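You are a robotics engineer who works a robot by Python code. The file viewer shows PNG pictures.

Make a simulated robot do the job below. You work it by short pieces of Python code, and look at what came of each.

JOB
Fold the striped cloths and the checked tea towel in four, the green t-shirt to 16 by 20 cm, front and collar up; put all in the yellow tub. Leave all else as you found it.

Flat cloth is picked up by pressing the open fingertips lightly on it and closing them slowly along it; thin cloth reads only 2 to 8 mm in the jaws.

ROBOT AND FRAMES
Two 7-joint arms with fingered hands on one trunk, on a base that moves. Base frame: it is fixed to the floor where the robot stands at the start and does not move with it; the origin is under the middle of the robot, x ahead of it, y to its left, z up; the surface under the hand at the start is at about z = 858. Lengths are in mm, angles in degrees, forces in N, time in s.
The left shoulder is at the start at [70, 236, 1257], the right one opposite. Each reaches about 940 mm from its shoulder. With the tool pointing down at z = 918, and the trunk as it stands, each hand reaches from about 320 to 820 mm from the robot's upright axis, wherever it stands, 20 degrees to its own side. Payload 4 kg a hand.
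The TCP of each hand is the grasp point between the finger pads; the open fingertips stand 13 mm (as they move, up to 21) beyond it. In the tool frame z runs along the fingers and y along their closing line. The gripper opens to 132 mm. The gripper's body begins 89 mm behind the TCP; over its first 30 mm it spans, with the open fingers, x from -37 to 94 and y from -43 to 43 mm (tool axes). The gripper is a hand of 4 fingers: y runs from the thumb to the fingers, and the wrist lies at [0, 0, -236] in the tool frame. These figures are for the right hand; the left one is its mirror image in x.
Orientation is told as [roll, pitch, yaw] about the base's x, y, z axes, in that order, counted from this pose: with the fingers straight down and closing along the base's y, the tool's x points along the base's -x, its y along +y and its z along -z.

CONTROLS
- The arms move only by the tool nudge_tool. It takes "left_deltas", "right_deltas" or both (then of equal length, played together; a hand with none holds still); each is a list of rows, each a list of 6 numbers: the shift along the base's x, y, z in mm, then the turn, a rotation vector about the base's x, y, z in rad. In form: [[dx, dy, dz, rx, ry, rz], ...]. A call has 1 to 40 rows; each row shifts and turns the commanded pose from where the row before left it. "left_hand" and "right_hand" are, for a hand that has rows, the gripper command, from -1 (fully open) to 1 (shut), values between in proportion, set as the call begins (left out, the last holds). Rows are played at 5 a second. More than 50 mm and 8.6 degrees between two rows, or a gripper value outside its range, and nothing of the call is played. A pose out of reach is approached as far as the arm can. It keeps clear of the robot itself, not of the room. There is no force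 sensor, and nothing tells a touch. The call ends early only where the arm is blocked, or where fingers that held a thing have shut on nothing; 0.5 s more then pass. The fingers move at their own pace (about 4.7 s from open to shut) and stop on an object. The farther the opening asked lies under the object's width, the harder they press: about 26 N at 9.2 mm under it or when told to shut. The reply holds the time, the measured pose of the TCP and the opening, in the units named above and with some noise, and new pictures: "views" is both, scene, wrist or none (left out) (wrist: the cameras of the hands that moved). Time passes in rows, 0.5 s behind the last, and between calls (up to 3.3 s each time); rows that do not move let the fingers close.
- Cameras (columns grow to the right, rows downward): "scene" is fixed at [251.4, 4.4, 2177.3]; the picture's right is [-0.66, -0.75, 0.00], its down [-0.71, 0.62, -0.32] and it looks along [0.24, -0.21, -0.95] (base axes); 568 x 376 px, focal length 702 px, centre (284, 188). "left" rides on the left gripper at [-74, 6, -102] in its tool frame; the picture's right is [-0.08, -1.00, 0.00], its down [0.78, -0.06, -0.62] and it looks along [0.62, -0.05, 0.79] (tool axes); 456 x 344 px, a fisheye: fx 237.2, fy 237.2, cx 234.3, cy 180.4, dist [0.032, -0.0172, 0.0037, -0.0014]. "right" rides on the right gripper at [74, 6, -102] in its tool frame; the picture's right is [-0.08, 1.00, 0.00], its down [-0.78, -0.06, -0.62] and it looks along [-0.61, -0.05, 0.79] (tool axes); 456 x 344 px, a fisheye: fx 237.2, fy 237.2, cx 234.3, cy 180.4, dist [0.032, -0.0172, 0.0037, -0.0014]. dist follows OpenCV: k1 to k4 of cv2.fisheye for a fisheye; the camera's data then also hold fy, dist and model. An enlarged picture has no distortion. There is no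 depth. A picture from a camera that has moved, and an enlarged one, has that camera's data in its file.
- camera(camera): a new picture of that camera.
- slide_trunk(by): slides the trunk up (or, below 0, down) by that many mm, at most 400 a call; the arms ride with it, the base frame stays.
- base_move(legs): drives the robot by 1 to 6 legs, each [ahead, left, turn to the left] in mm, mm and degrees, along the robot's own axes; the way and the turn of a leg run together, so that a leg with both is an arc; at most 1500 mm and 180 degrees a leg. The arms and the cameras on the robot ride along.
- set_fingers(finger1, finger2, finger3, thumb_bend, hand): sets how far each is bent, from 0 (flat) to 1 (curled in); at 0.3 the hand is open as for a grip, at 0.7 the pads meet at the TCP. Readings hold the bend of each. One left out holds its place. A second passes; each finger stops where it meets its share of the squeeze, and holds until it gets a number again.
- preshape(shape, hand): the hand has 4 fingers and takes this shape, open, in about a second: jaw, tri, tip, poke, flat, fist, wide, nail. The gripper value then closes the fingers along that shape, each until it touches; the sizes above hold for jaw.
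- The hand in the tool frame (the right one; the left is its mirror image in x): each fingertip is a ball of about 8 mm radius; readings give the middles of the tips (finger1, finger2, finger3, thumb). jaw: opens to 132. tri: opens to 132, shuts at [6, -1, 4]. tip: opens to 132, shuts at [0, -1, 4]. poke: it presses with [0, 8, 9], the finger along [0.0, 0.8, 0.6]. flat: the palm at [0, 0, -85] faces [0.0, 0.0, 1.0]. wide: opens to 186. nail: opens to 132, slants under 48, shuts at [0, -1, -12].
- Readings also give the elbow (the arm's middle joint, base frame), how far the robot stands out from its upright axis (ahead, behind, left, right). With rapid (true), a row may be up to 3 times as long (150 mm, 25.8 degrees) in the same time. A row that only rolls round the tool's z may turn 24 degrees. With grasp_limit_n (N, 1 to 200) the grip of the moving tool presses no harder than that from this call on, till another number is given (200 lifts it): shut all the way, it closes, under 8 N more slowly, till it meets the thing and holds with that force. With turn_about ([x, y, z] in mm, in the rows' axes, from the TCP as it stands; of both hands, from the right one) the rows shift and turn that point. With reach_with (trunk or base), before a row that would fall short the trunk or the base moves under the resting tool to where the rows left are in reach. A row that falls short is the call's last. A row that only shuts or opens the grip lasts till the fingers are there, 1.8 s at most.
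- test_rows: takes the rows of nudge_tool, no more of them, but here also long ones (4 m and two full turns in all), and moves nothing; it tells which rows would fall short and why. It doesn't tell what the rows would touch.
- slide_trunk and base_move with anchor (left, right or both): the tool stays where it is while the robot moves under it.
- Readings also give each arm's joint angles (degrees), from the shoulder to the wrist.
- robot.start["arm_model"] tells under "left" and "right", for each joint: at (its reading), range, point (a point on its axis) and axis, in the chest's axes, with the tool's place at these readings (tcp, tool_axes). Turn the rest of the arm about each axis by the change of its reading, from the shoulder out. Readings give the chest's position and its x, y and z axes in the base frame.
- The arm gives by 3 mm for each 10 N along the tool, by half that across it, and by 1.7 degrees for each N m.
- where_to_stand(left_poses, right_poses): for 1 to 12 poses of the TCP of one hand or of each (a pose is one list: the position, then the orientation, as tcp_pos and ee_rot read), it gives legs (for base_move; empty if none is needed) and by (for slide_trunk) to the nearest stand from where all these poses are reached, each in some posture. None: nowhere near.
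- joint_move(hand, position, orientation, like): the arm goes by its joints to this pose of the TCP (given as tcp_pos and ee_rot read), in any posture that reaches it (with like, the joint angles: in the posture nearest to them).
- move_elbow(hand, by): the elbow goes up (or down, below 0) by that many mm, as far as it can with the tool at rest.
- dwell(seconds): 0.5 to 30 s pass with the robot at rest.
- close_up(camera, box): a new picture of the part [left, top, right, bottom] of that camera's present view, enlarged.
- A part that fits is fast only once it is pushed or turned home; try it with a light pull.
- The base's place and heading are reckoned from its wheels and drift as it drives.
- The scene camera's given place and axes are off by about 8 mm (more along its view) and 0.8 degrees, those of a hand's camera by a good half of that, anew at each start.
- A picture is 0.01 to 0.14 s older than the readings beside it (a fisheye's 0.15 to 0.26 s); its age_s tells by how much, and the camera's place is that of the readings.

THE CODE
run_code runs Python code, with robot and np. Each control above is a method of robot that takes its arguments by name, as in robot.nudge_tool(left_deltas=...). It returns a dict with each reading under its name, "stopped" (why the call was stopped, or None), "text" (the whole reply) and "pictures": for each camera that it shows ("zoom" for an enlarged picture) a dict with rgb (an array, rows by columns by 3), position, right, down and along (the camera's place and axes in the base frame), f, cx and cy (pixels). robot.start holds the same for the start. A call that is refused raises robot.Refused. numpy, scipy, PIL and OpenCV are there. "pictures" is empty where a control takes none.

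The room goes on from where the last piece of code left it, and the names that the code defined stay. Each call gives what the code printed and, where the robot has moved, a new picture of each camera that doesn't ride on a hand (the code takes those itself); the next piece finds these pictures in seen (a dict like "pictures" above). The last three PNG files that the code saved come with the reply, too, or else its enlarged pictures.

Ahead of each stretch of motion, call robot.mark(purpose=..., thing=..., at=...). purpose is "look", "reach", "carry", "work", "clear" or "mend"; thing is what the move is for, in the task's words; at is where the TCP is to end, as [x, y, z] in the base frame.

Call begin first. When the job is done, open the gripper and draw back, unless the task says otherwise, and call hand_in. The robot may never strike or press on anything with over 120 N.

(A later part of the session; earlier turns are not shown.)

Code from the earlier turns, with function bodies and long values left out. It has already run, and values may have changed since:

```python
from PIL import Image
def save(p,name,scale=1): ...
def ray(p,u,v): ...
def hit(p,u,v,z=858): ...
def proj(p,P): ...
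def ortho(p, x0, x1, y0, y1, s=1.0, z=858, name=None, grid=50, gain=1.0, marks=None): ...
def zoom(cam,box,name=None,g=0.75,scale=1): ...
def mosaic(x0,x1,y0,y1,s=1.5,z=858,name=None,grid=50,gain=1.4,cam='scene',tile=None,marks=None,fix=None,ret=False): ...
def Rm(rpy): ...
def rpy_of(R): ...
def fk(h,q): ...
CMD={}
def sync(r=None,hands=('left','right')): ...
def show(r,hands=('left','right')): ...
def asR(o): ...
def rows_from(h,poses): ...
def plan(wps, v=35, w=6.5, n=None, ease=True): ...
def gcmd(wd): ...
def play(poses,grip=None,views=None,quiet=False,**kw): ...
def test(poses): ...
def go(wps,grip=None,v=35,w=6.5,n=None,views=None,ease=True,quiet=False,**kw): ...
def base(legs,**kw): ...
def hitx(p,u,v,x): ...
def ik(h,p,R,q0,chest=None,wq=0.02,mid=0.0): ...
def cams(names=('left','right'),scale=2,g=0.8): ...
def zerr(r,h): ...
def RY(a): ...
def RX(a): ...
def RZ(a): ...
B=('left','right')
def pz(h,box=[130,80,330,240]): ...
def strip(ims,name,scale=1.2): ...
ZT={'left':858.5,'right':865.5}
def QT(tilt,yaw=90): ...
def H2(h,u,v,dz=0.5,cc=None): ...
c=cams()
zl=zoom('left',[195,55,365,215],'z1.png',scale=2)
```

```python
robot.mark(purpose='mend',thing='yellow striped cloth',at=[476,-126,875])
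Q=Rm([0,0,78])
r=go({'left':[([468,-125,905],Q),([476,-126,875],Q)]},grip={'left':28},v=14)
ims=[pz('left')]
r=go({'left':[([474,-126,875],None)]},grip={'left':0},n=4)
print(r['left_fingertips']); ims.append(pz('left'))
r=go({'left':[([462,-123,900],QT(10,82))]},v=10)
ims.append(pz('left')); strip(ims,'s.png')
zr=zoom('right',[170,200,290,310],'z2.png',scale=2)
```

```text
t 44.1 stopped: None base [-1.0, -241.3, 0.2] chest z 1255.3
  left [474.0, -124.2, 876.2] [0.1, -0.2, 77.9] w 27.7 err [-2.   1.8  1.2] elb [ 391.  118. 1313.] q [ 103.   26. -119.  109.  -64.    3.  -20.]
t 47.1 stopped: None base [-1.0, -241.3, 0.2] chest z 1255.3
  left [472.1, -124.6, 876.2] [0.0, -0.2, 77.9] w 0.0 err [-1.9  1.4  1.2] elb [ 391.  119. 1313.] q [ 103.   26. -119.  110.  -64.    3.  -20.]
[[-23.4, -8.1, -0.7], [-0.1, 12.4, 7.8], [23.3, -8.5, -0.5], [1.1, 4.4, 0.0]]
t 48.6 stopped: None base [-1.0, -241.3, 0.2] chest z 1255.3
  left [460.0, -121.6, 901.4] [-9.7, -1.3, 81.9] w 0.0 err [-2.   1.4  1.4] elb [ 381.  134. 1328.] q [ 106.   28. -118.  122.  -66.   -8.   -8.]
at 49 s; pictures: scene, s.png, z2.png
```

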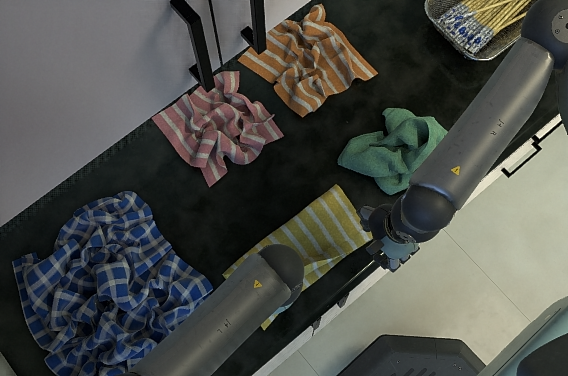

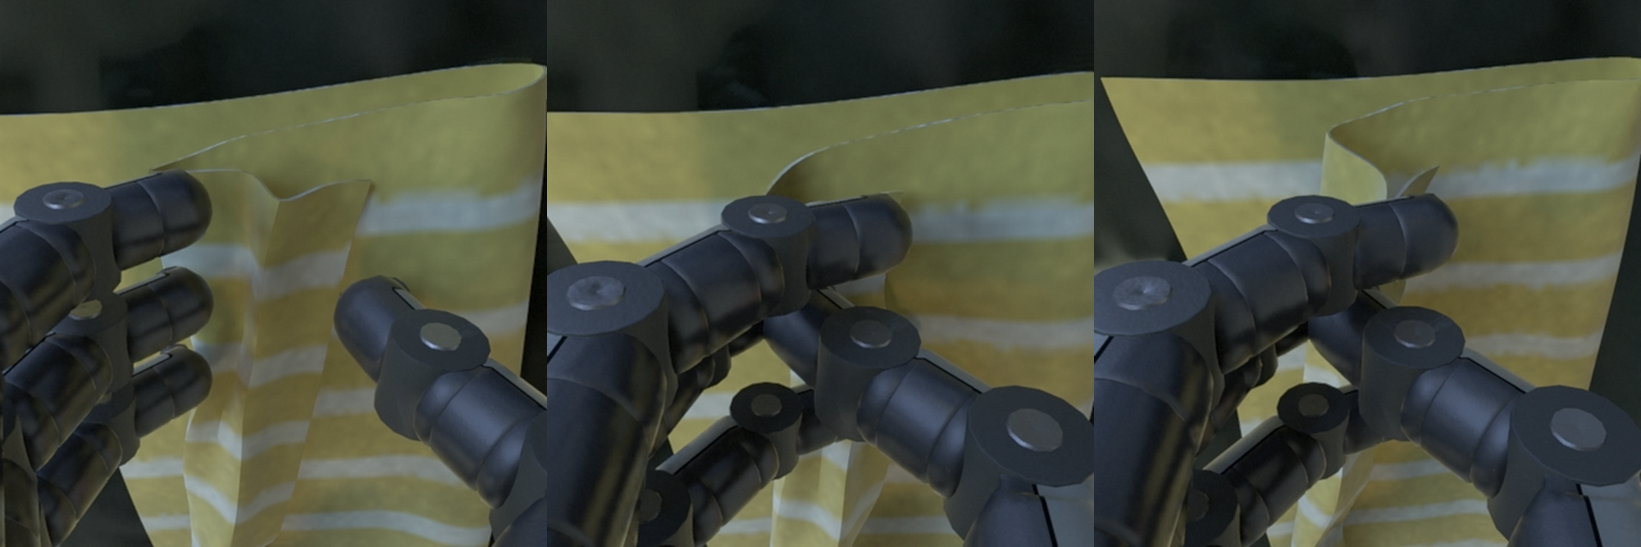

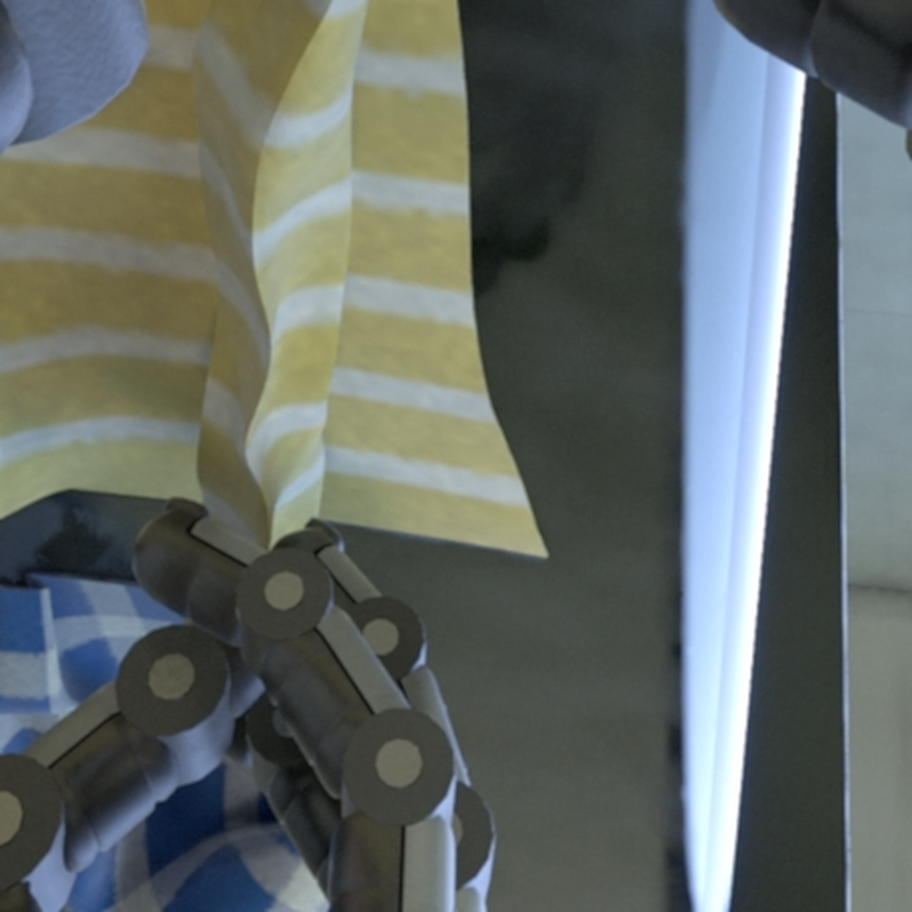

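```python
robot.mark(purpose='mend',thing='yellow striped cloth',at=[418,-117,884])
r=go({'left':[([440,-119,900],QT(22,86)),([418,-117,ZT['left']+25],QT(30,88))]},v=10)
c=cams()
zl=zoom('left',[130,60,350,240],'z1.png',scale=2)
zr=zoom('right',[170,200,290,310],'z2.png',scale=2)
```

```text
t 50.5 stopped: None base [-1.0, -241.3, 0.2] chest z 1255.3
  left [416.4, -115.1, 885.3] [-30.1, -0.9, 88.4] w 0.0 err [-1.6  1.9  1.8] elb [ 405.   77. 1310.] q [ 102.   18. -126.  139.  -75.  -42.   29.]
at 52 s; pictures: scene, c.png, z1.png, z2.png
```

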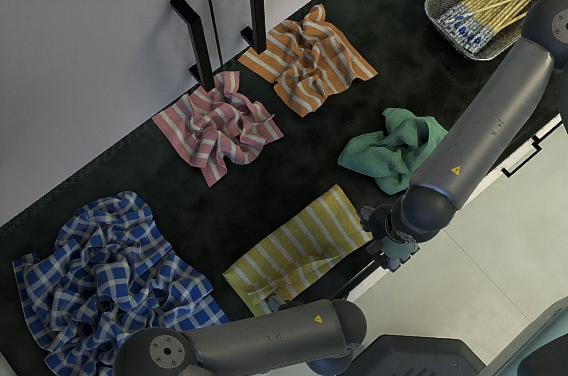

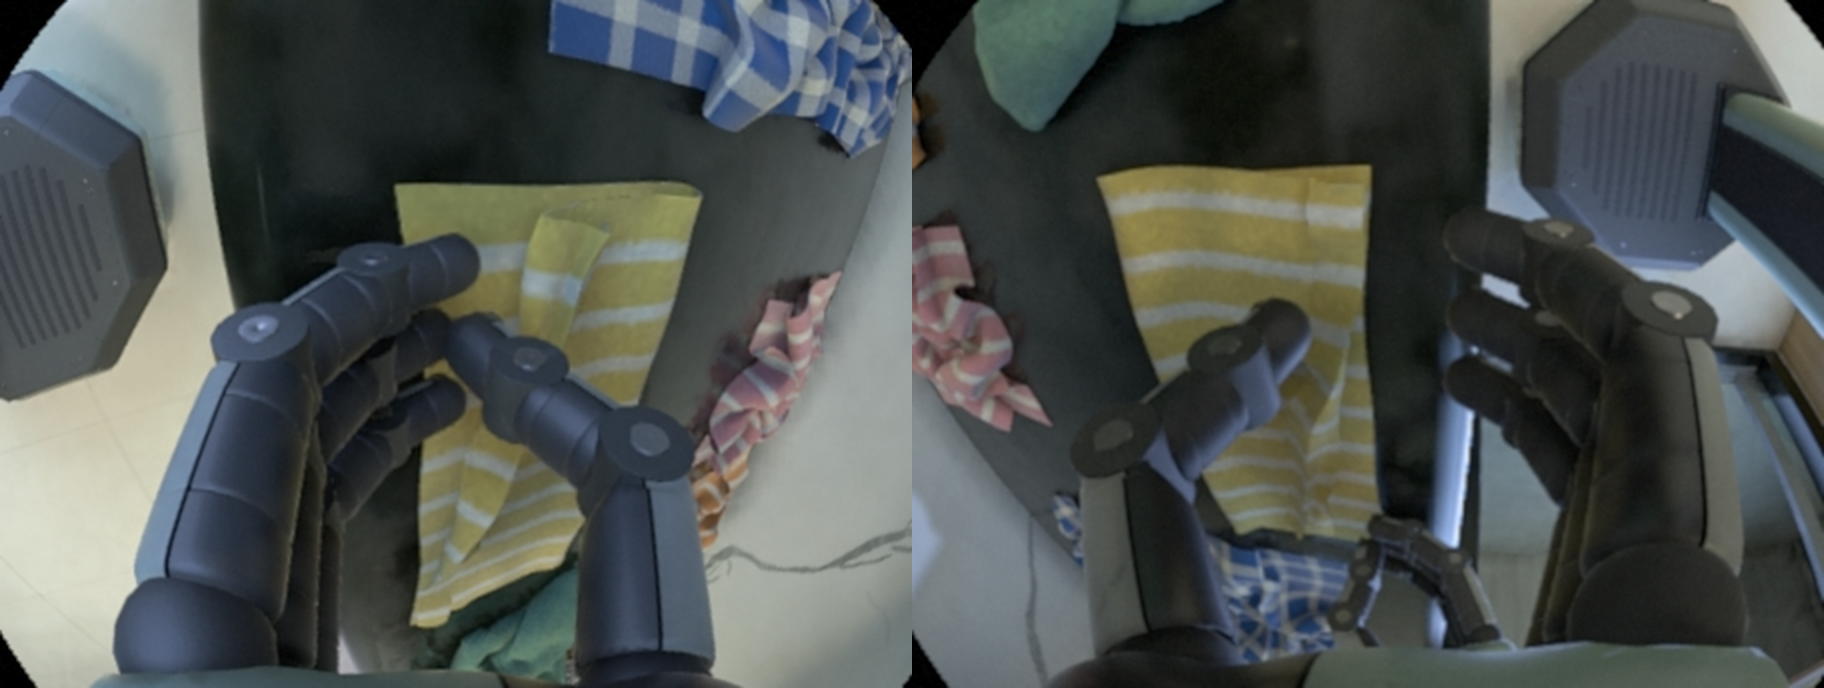

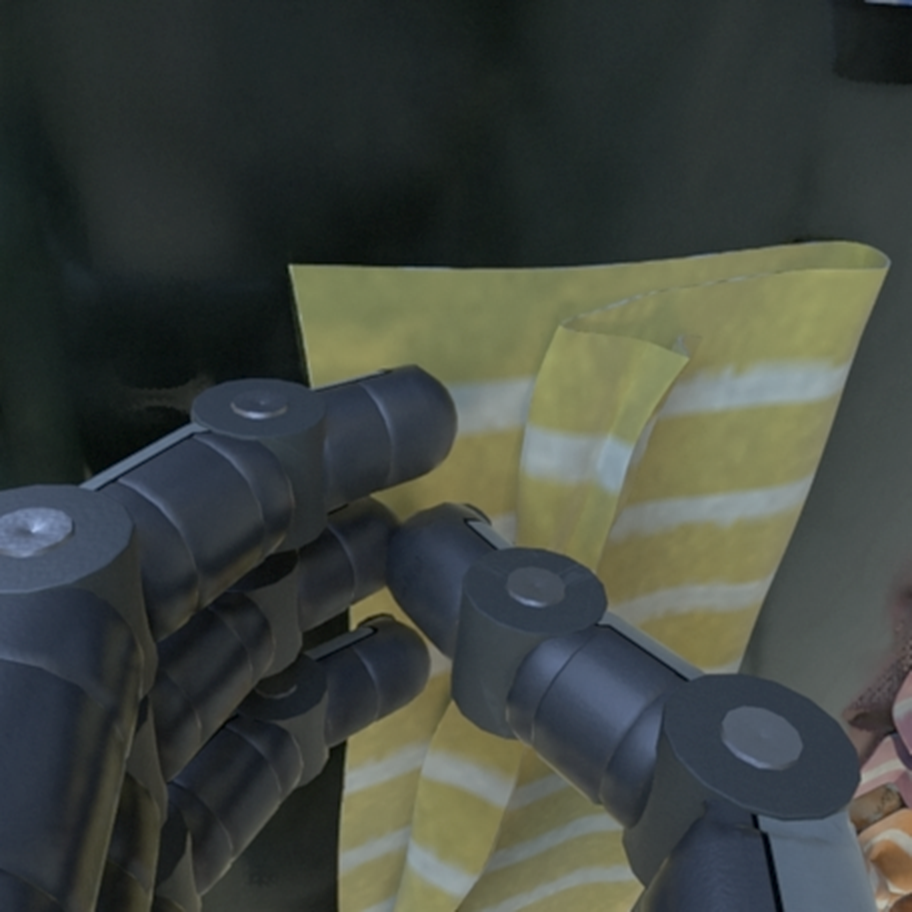

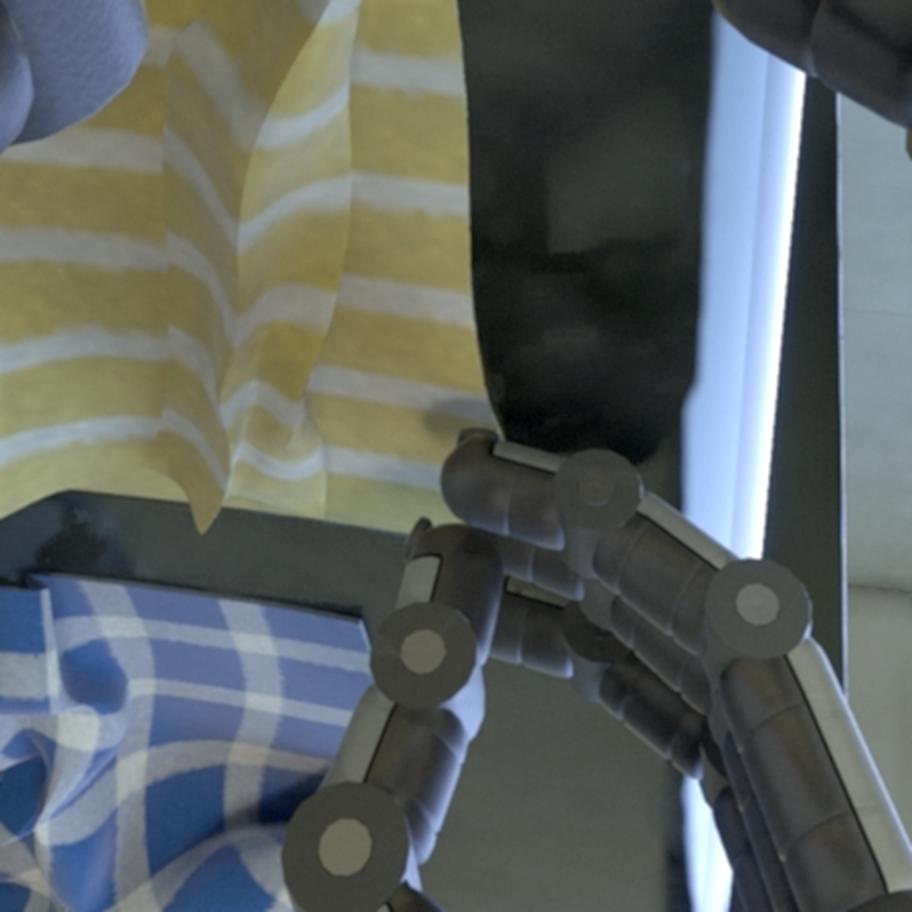

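```python
robot.mark(purpose='mend',thing='yellow striped cloth',at=[400,-120,876.5])
Q=QT(-6)
r=go({'left':[([445,-119,905],QT(10)),([467,-120,895],Q),([468,-120,876.5],Q)]},grip={'left':56},v=14,w=7)
ims=[pz('left')]
r=go({'left':[([430,-119,876.5],Q)]},v=9); ims.append(pz('left'))
r=go({'left':[([400,-118,876.5],Q)]},v=9); ims.append(pz('left')); strip(ims,'s.png')
zr=zoom('right',[170,200,290,310],'z2.png',scale=2)
```

```text
t 54.0 stopped: None base [-1.0, -241.3, 0.2] chest z 1255.4
  left [466.0, -118.0, 877.8] [6.0, 0.0, 90.0] w 56.1 err [-2.   2.   1.3] elb [ 391.  119. 1310.] q [ 102.   26. -119.  106.  -66.   10.  -12.]
t 55.4 stopped: None base [-1.0, -241.3, 0.2] chest z 1255.4
  left [427.5, -117.2, 878.4] [5.8, 0.0, 90.0] w 56.1 err [-2.5  1.8  1.9] elb [ 386.  132. 1308.] q [ 102.   28. -118.  114.  -66.    6.   -6.]
t 56.7 stopped: None base [-1.0, -241.3, 0.2] chest z 1255.4
  left [397.9, -116.6, 878.3] [5.8, 0.0, 89.9] w 56.1 err [-2.1  1.4  1.8] elb [ 383.  139. 1306.] q [ 102.   29. -117.  120.  -67.    4.   -2.]
at 57 s; pictures: scene, s.png, z2.png
```

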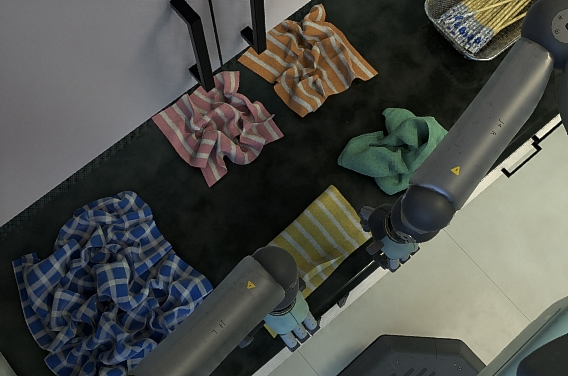

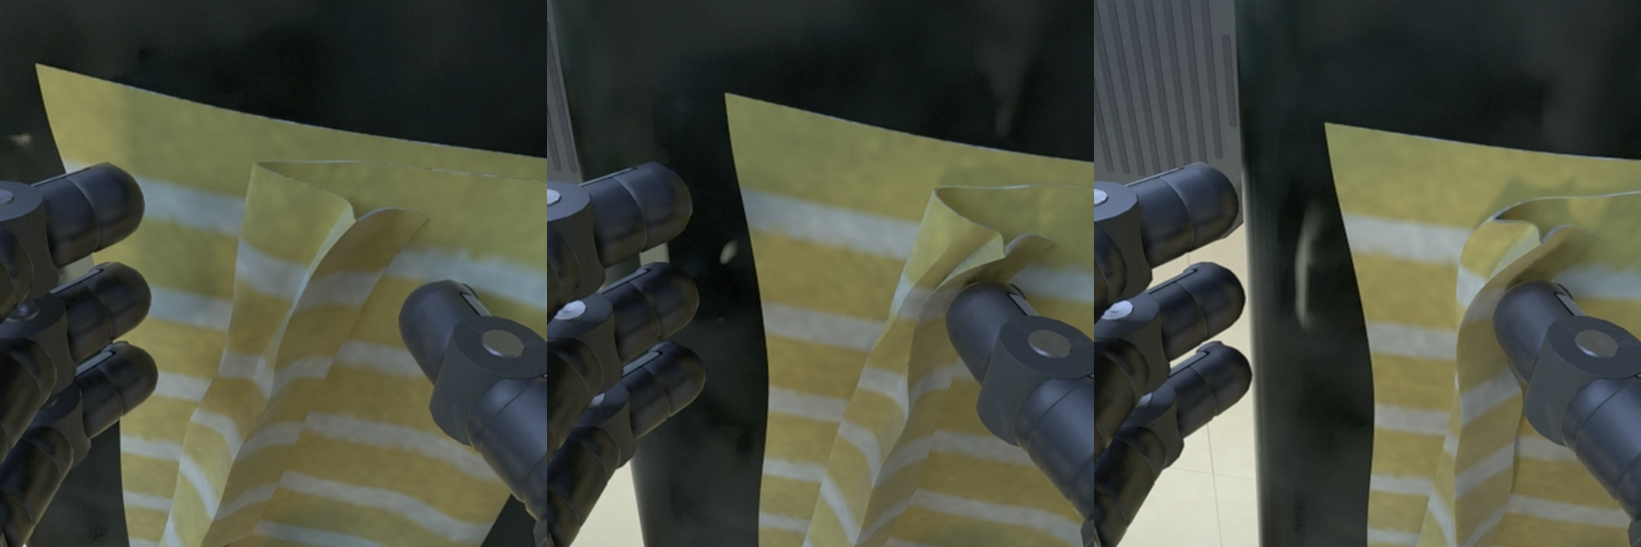

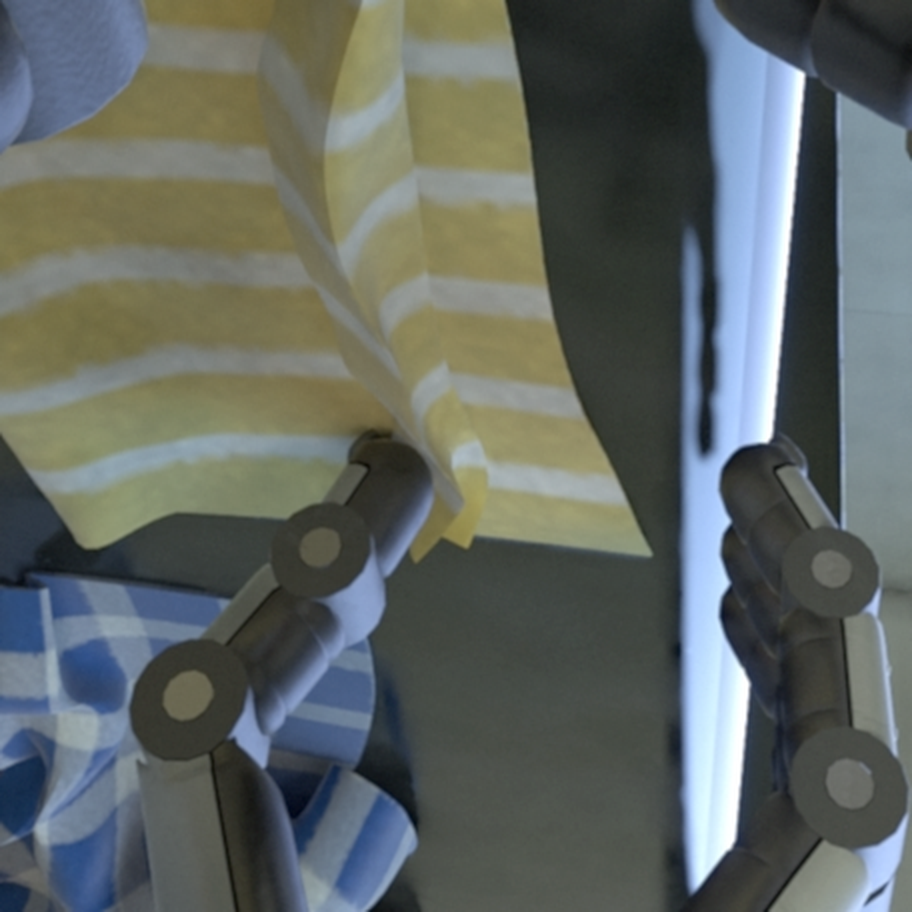

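```python
robot.mark(purpose='mend',thing='yellow striped cloth',at=[440,-122,900])
r=go({'left':[([408,-118,893],QT(-5)),([440,-122,902],QT(-1.5))]},grip={'left':12},v=9)
c=cams()
zl=zoom('left',[110,50,350,250],'z1.png',scale=2)
mosaic(340,620,-440,-40,3,name='m.png',grid=20)
```

```text
t 58.6 stopped: None base [-1.0, -241.3, 0.2] chest z 1257.1
  left [438.5, -120.7, 903.5] [1.8, 0.1, 89.9] w 11.1 err [-1.5  1.3  1.5] elb [ 382.  134. 1326.] q [ 105.   29. -116.  117.  -67.    5.   -4.]
at 59 s; pictures: scene, c.png, z1.png, m.png
```

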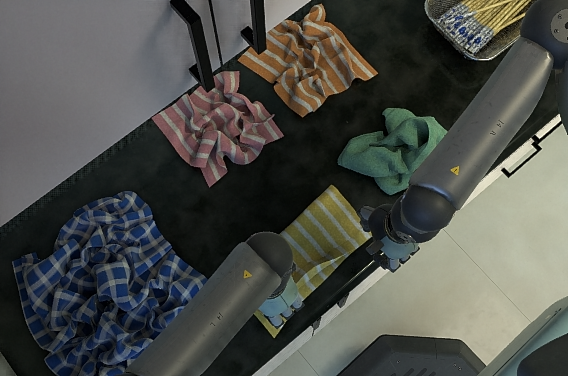

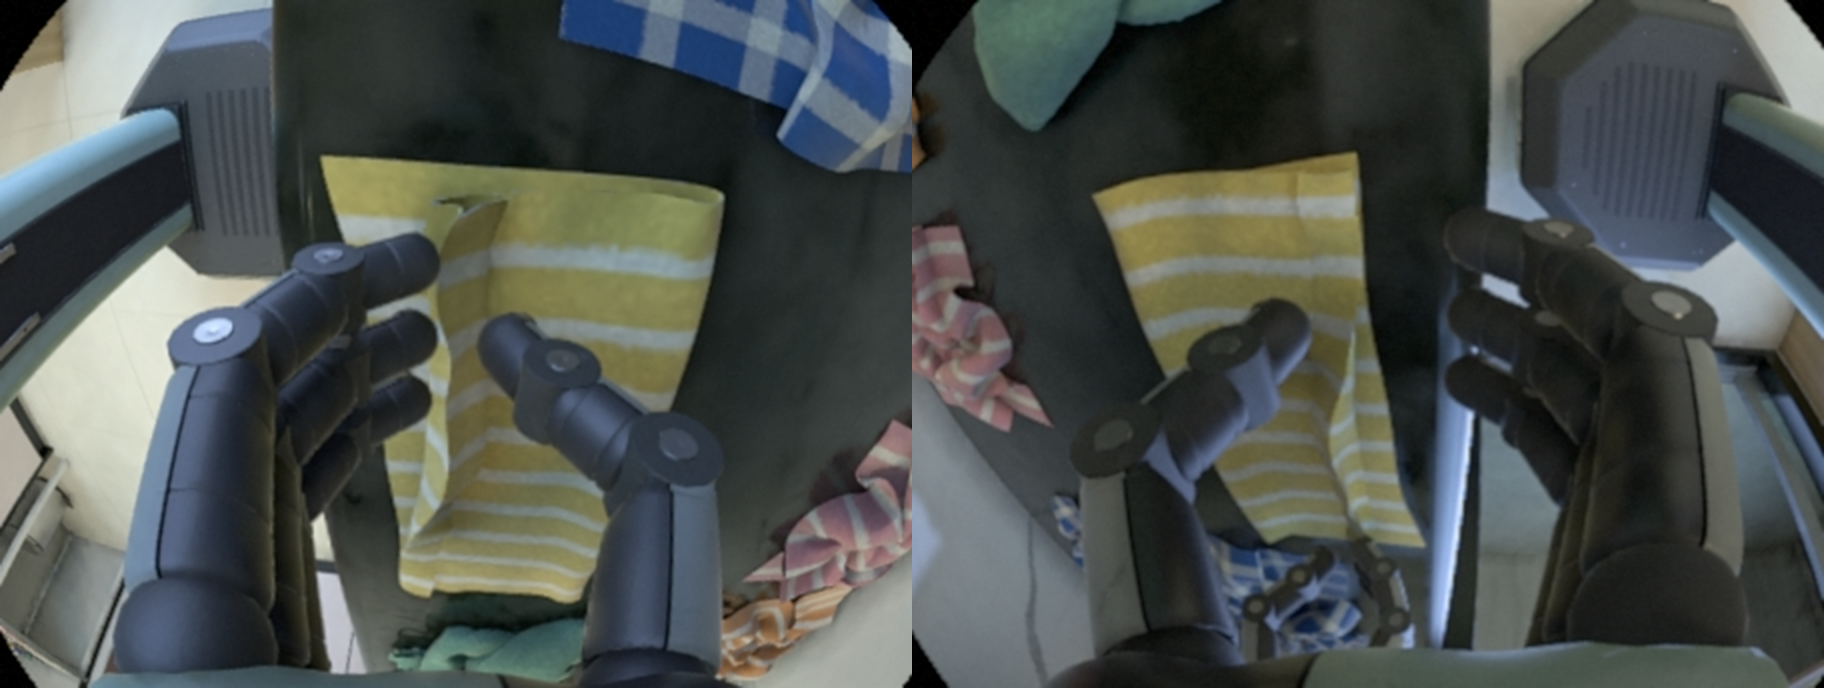

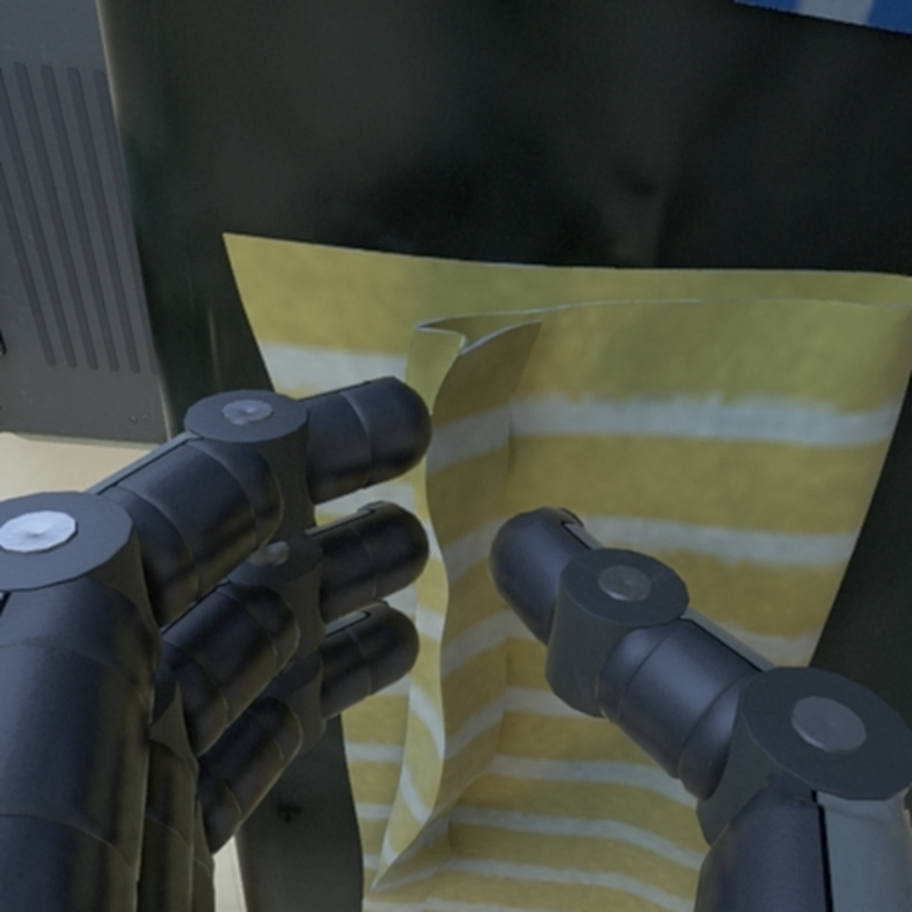

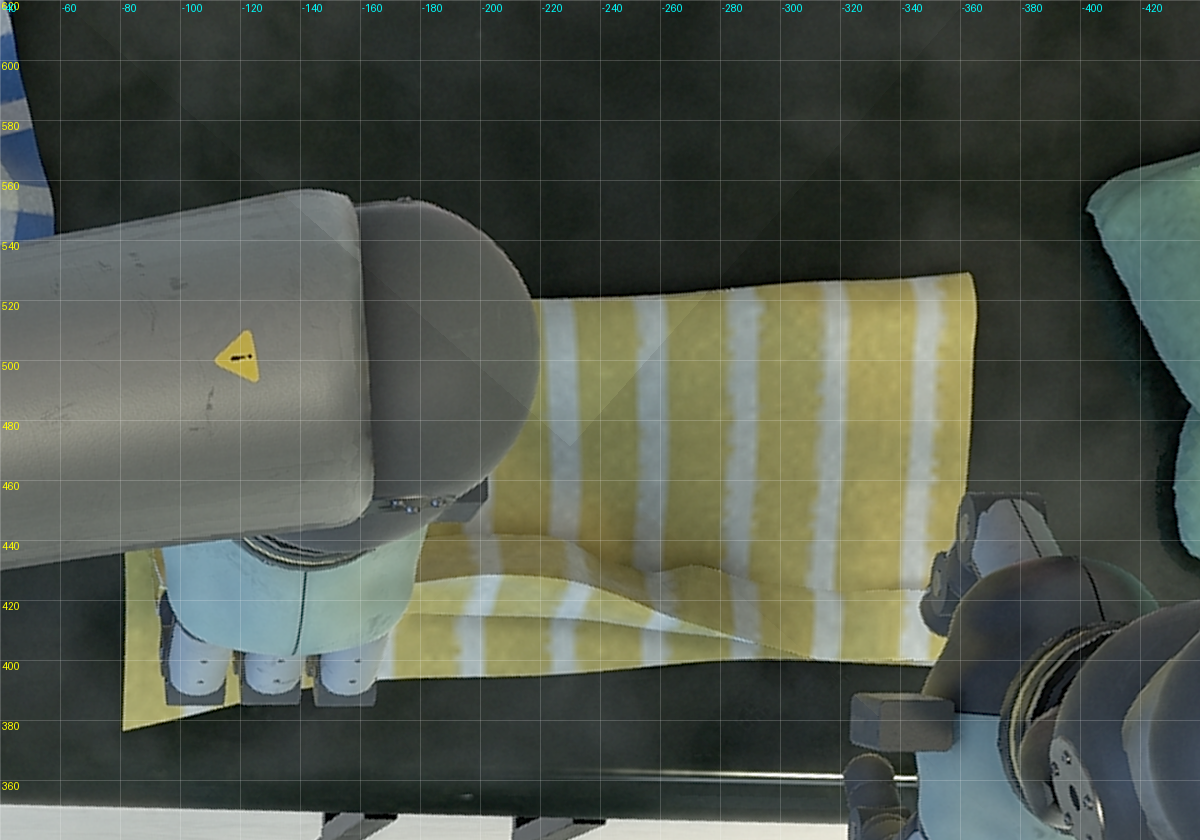

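```python
f=hit(zl,512/2,420/2,ZT['left']+4); f2=hit(zl,505/2,700/2,ZT['left']+4); print(f,f2)
x0=f[0]+11; y0=-122
robot.mark(purpose='mend',thing='yellow striped cloth',at=[x0-35,y0,872])
Q=QT(-1.2)
r=go({'left':[([x0+7,y0,890],Q),([x0+2,y0,872],Q)]},v=8)
ims=[pz('left')]
for wd,dx in ((40,-14),(70,-15)):
    r=go({'left':[(CMD['left'][0]+[dx,0,0],None)]},grip={'left':wd},n=3,ease=False)
    print(r['left_fingertips']); ims.append(pz('left',[100,70,330,250]))
strip(ims,'s.png')
zr=zoom('right',[170,200,290,310],'z2.png',scale=2)
```

```text
[ 443.8688368  -114.08174888  862.5       ] [ 450.79086452 -197.89144817  862.5       ]
t 60.4 stopped: None base [-1.0, -241.3, 0.2] chest z 1257.2
  left [455.4, -120.9, 874.0] [1.1, 0.0, 90.0] w 12.4 err [-1.5  1.1  2. ] elb [ 389.  127. 1307.] q [ 101.   27. -118.  112.  -66.    2.   -7.]
t 61.5 stopped: None base [-1.0, -241.3, 0.2] chest z 1257.2
  left [441.0, -120.9, 873.5] [1.1, 0.1, 90.0] w 42.0 err [-1.9  1.1  1.5] elb [ 387.  131. 1305.] q [ 101.   28. -118.  115.  -66.    1.   -5.]
[[-23.1, 31.0, 5.2], [0.3, 28.0, 5.7], [22.9, 27.4, 4.8], [-0.7, -30.4, 3.4]]
t 63.0 stopped: None base [-1.0, -241.3, 0.2] chest z 1257.1
  left [426.4, -120.9, 873.6] [1.1, 0.0, 90.0] w 69.9 err [-1.5  1.1  1.6] elb [ 386.  133. 1305.] q [ 101.   28. -117.  118.  -66.   -0.   -3.]
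[[-22.7, 44.3, 5.1], [0.3, 43.7, 5.1], [22.9, 44.0, 5.0], [0.3, -44.4, 4.1]]
at 63 s; pictures: scene, s.png, z2.png
```

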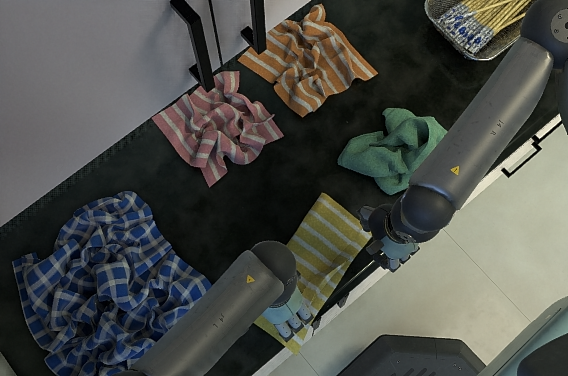

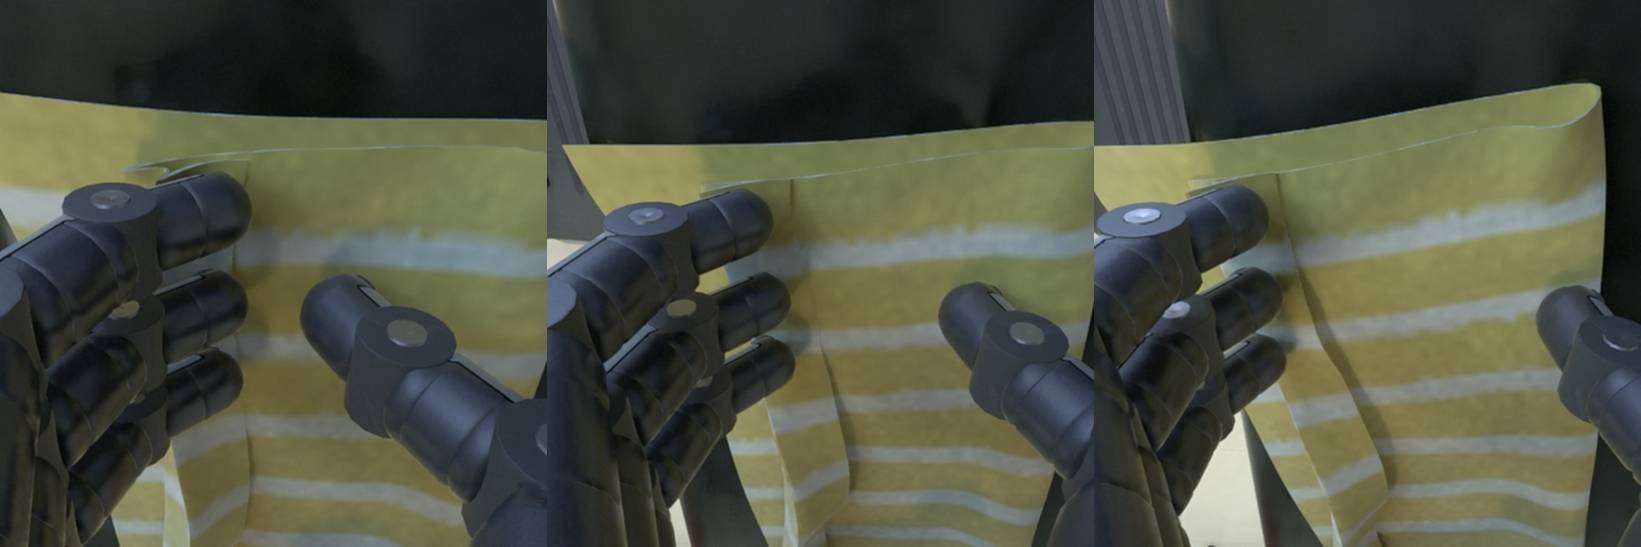

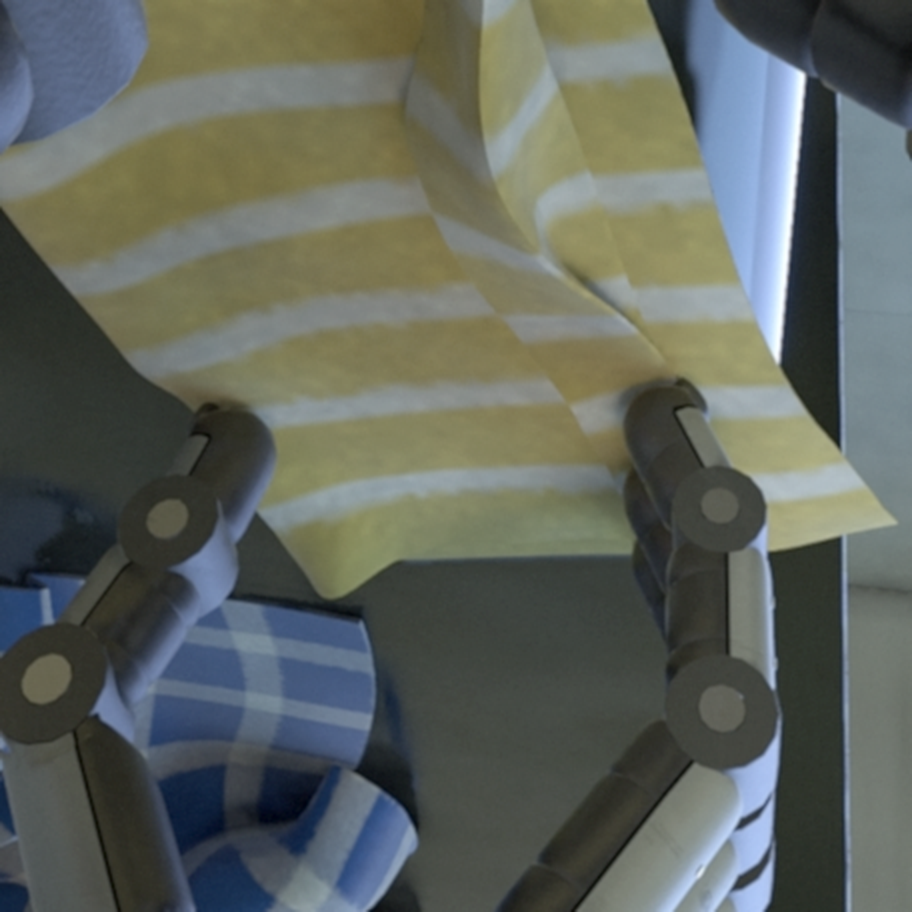

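```python
robot.mark(purpose='mend',thing='yellow striped cloth',at=[490,-122,869])
r=go({'left':[([490,-122,872],QT(-0.8))]},grip={'left':46},v=8)
ims=[pz('left',[100,70,330,250])]
r=go({'left':[([490,-122,868],QT(-3.6))]},n=2)
print(r['left_fingertips'],r['left_bend'])
ims.append(pz('left',[100,70,330,250])); strip(ims,'s.png')
zr=zoom('right',[130,200,270,320],'z2.png',scale=2)
```

```text
t 65.7 stopped: None base [-1.0, -241.3, 0.2] chest z 1257.2
  left [487.5, -120.6, 873.8] [0.6, 0.0, 90.0] w 23.5 err [-2.5  1.4  1.8] elb [ 392.  119. 1307.] q [ 101.   26. -118.  106.  -65.    4.  -12.]
t 66.5 stopped: None base [-1.0, -241.3, 0.2] chest z 1257.3
  left [489.2, -120.8, 872.7] [3.2, 0.2, 90.1] w 24.6 err [-0.8  1.2  4.7] elb [ 394.  114. 1305.] q [ 101.   25. -118.  103.  -65.    8.  -14.]
[[-23.0, 20.1, 4.9], [0.7, 18.5, 5.5], [23.1, 19.8, 4.6], [0.3, -19.2, 2.5]] [0.63, 0.63, 0.63, 0.63]
at 67 s; pictures: scene, s.png, z2.png
```

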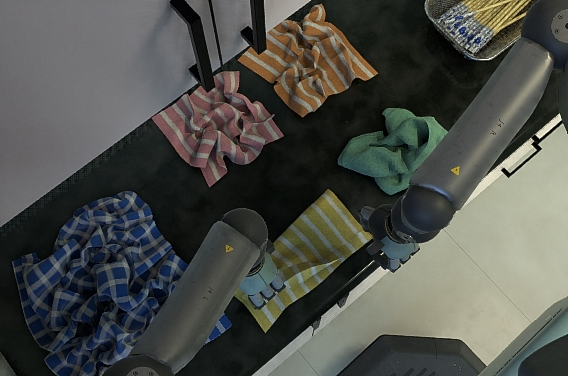

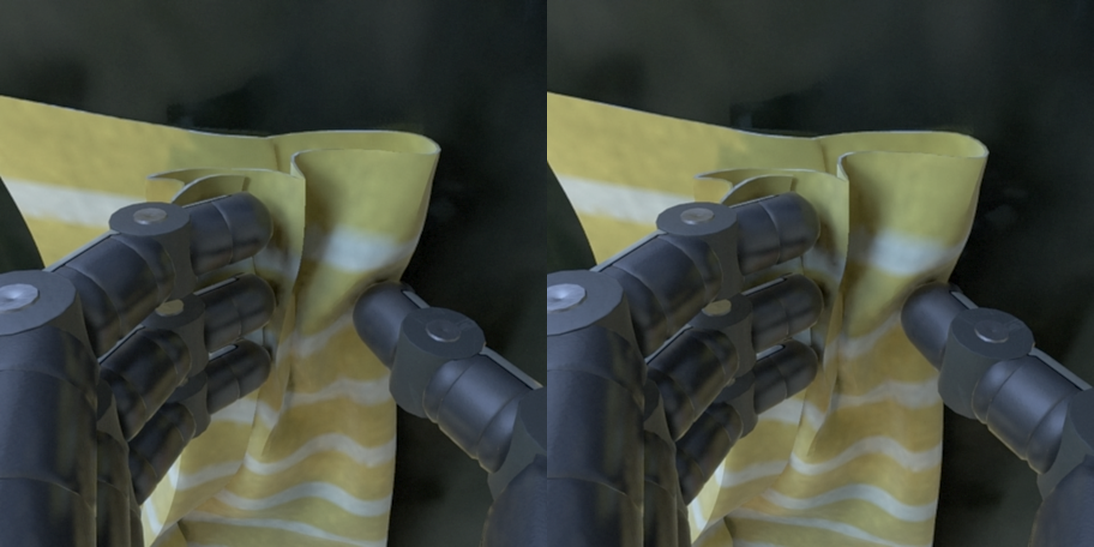

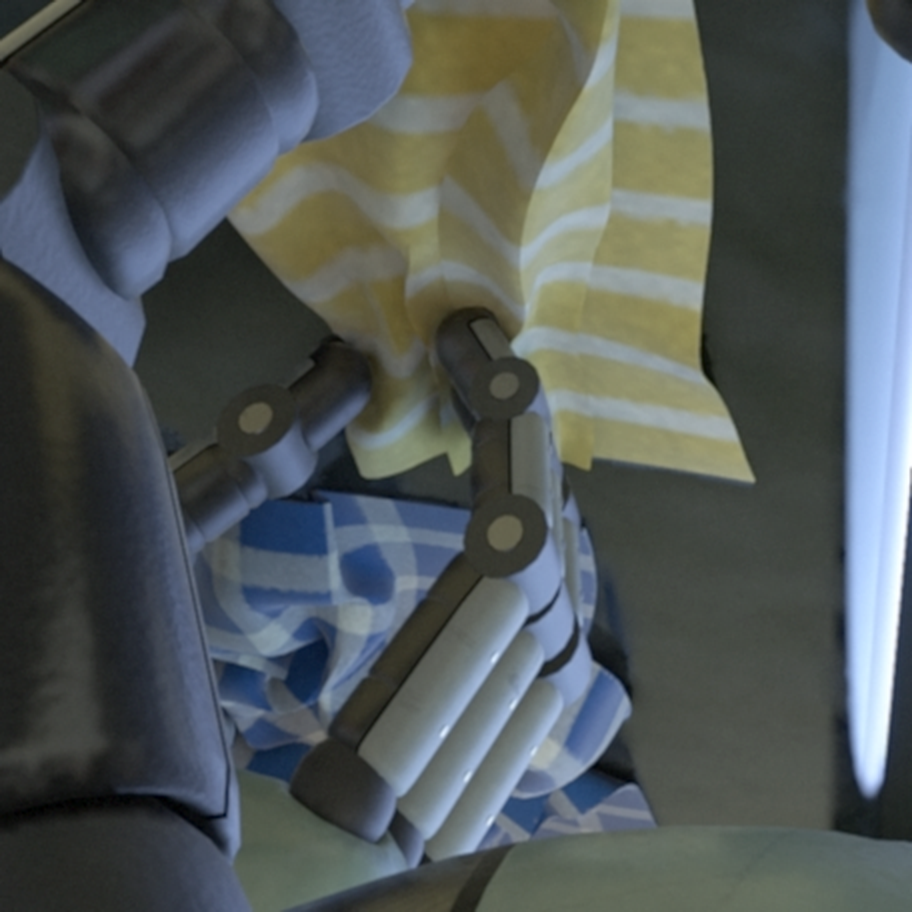

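```python
robot.mark(purpose='mend',thing='yellow striped cloth',at=[442,-122,868])
ims=[]
for wd,x,t,n in ((70,467,-2.3,5),(96,454,-1.9,3),(120,442,-1.6,3)):
    r=go({'left':[([x,-122,868],QT(t))]},grip={'left':wd},n=n,ease=False)
    print(r['left_fingertips']); ims.append(pz('left',[60,60,400,260]))
strip(ims,'s.png',1.3)
zr=zoom('right',[130,200,270,320],'z2.png',scale=2)
```

```text
t 68.1 stopped: None base [-1.0, -241.3, 0.2] chest z 1257.2
  left [467.1, -121.6, 872.5] [1.8, 0.2, 90.0] w 67.0 err [0.1 0.4 4.5] elb [ 390.  124. 1304.] q [ 101.   27. -118.  109.  -66.    4.  -10.]
[[-23.2, 38.0, 4.6], [-0.2, 39.9, 5.3], [23.3, 39.1, 5.4], [-0.8, -46.4, 3.7]]
t 69.6 stopped: None base [-1.1, -241.3, 0.2] chest z 1257.1
  left [453.0, -121.2, 871.7] [1.3, 0.1, 90.0] w 97.2 err [-1.   0.8  3.7] elb [ 389.  128. 1303.] q [ 101.   27. -118.  112.  -66.    2.   -7.]
[[-23.8, 55.7, 5.3], [-0.5, 62.2, 4.0], [22.2, 57.4, 4.5], [0.6, -62.1, 4.4]]
t 70.9 stopped: None base [-1.0, -241.3, 0.2] chest z 1257.4
  left [440.2, -121.1, 871.3] [1.2, 0.0, 90.0] w 119.7 err [-1.8  0.9  3.3] elb [ 388.  129. 1307.] q [ 102.   28. -118.  115.  -65.    1.   -5.]
[[-22.7, 67.8, 4.9], [0.2, 68.5, 4.7], [22.0, 67.8, 5.0], [0.1, -74.4, 2.3]]
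at 71 s; pictures: scene, s.png, z2.png
```

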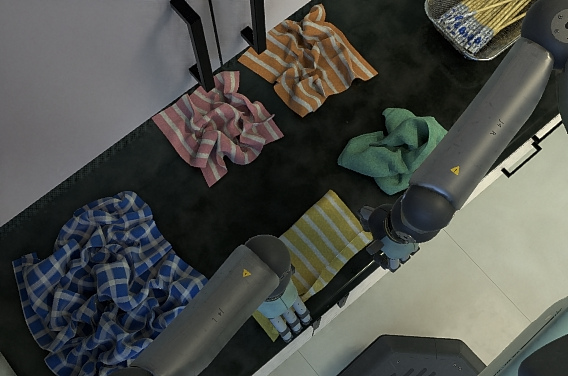

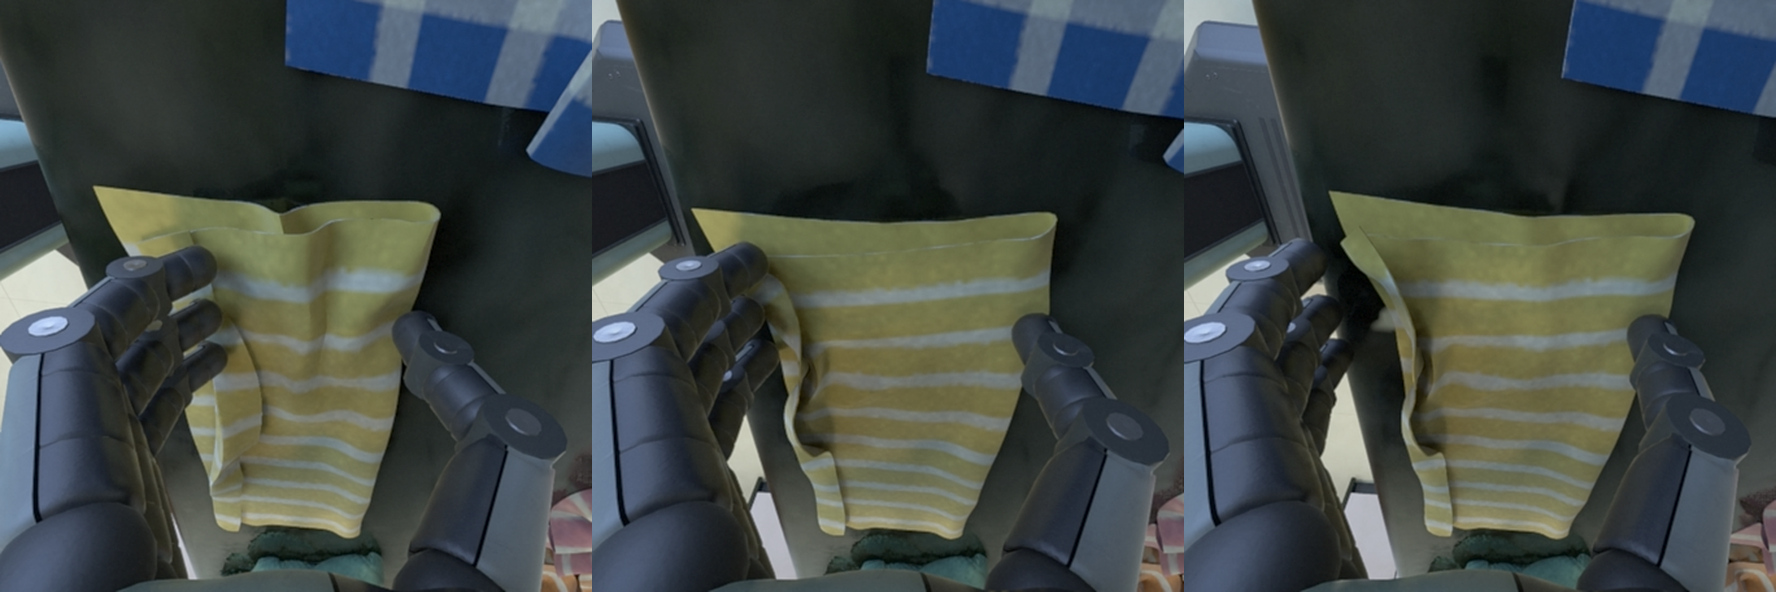

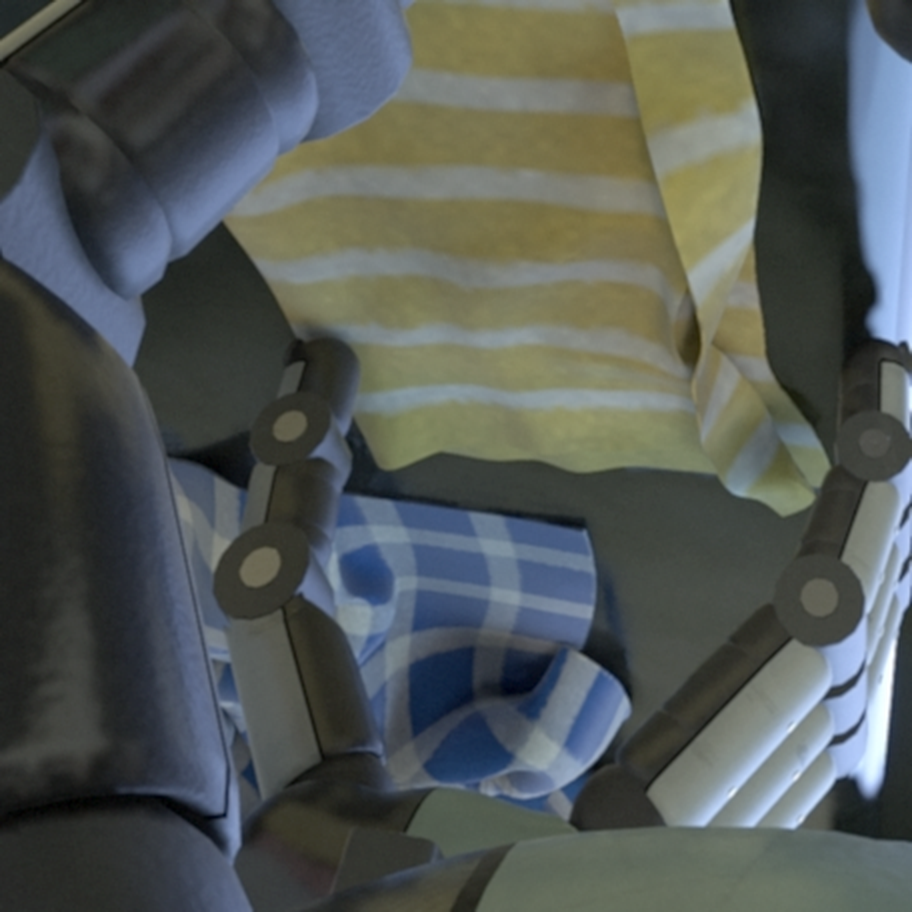

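```python
robot.mark(purpose='reach',thing='yellow striped cloth',at=[465,-325,925])
P=plan({'left':[([442,-120,900],QT(0)),([430,-20,1000],QT(0)),([430,20,1040],QT(0))],
        'right':[([405,-332,945],QT(5,105)),([450,-326,945],QT(0,160)),([465,-325,925],QT(0,180))]},v=30,w=8)
test(P)
r=play(P,grip={'right':44})
c=cams()
mosaic(340,620,-440,-40,3,name='m.png',grid=20)
ortho(c['right'],360,580,-420,-200,3.5,z=ZT['right']+1,name='o1.png',grid=20,gain=1.3)
```

```text
every row is in reach
t 74.7 stopped: None base [-1.0, -241.3, 0.2] chest z 1256.9
  left [428.3, 21.4, 1041.9] [0.1, -0.1, 90.0] w 119.7 err [-1.7  1.4  1.9] elb [ 256.  248. 1406.] q [ 133.   51. -124.  127.  -76.   21.  -20.]
  right [464.8, -325.2, 925.3] [0.0, -0.2, -179.8] w 44.1 err [-0.2 -0.2  0.3] elb [ 385. -565. 1377.] q [ 114.   19. -124.  112.  -58.   12.  -90.]
at 75 s; pictures: scene, c.png, m.png, o1.png
```

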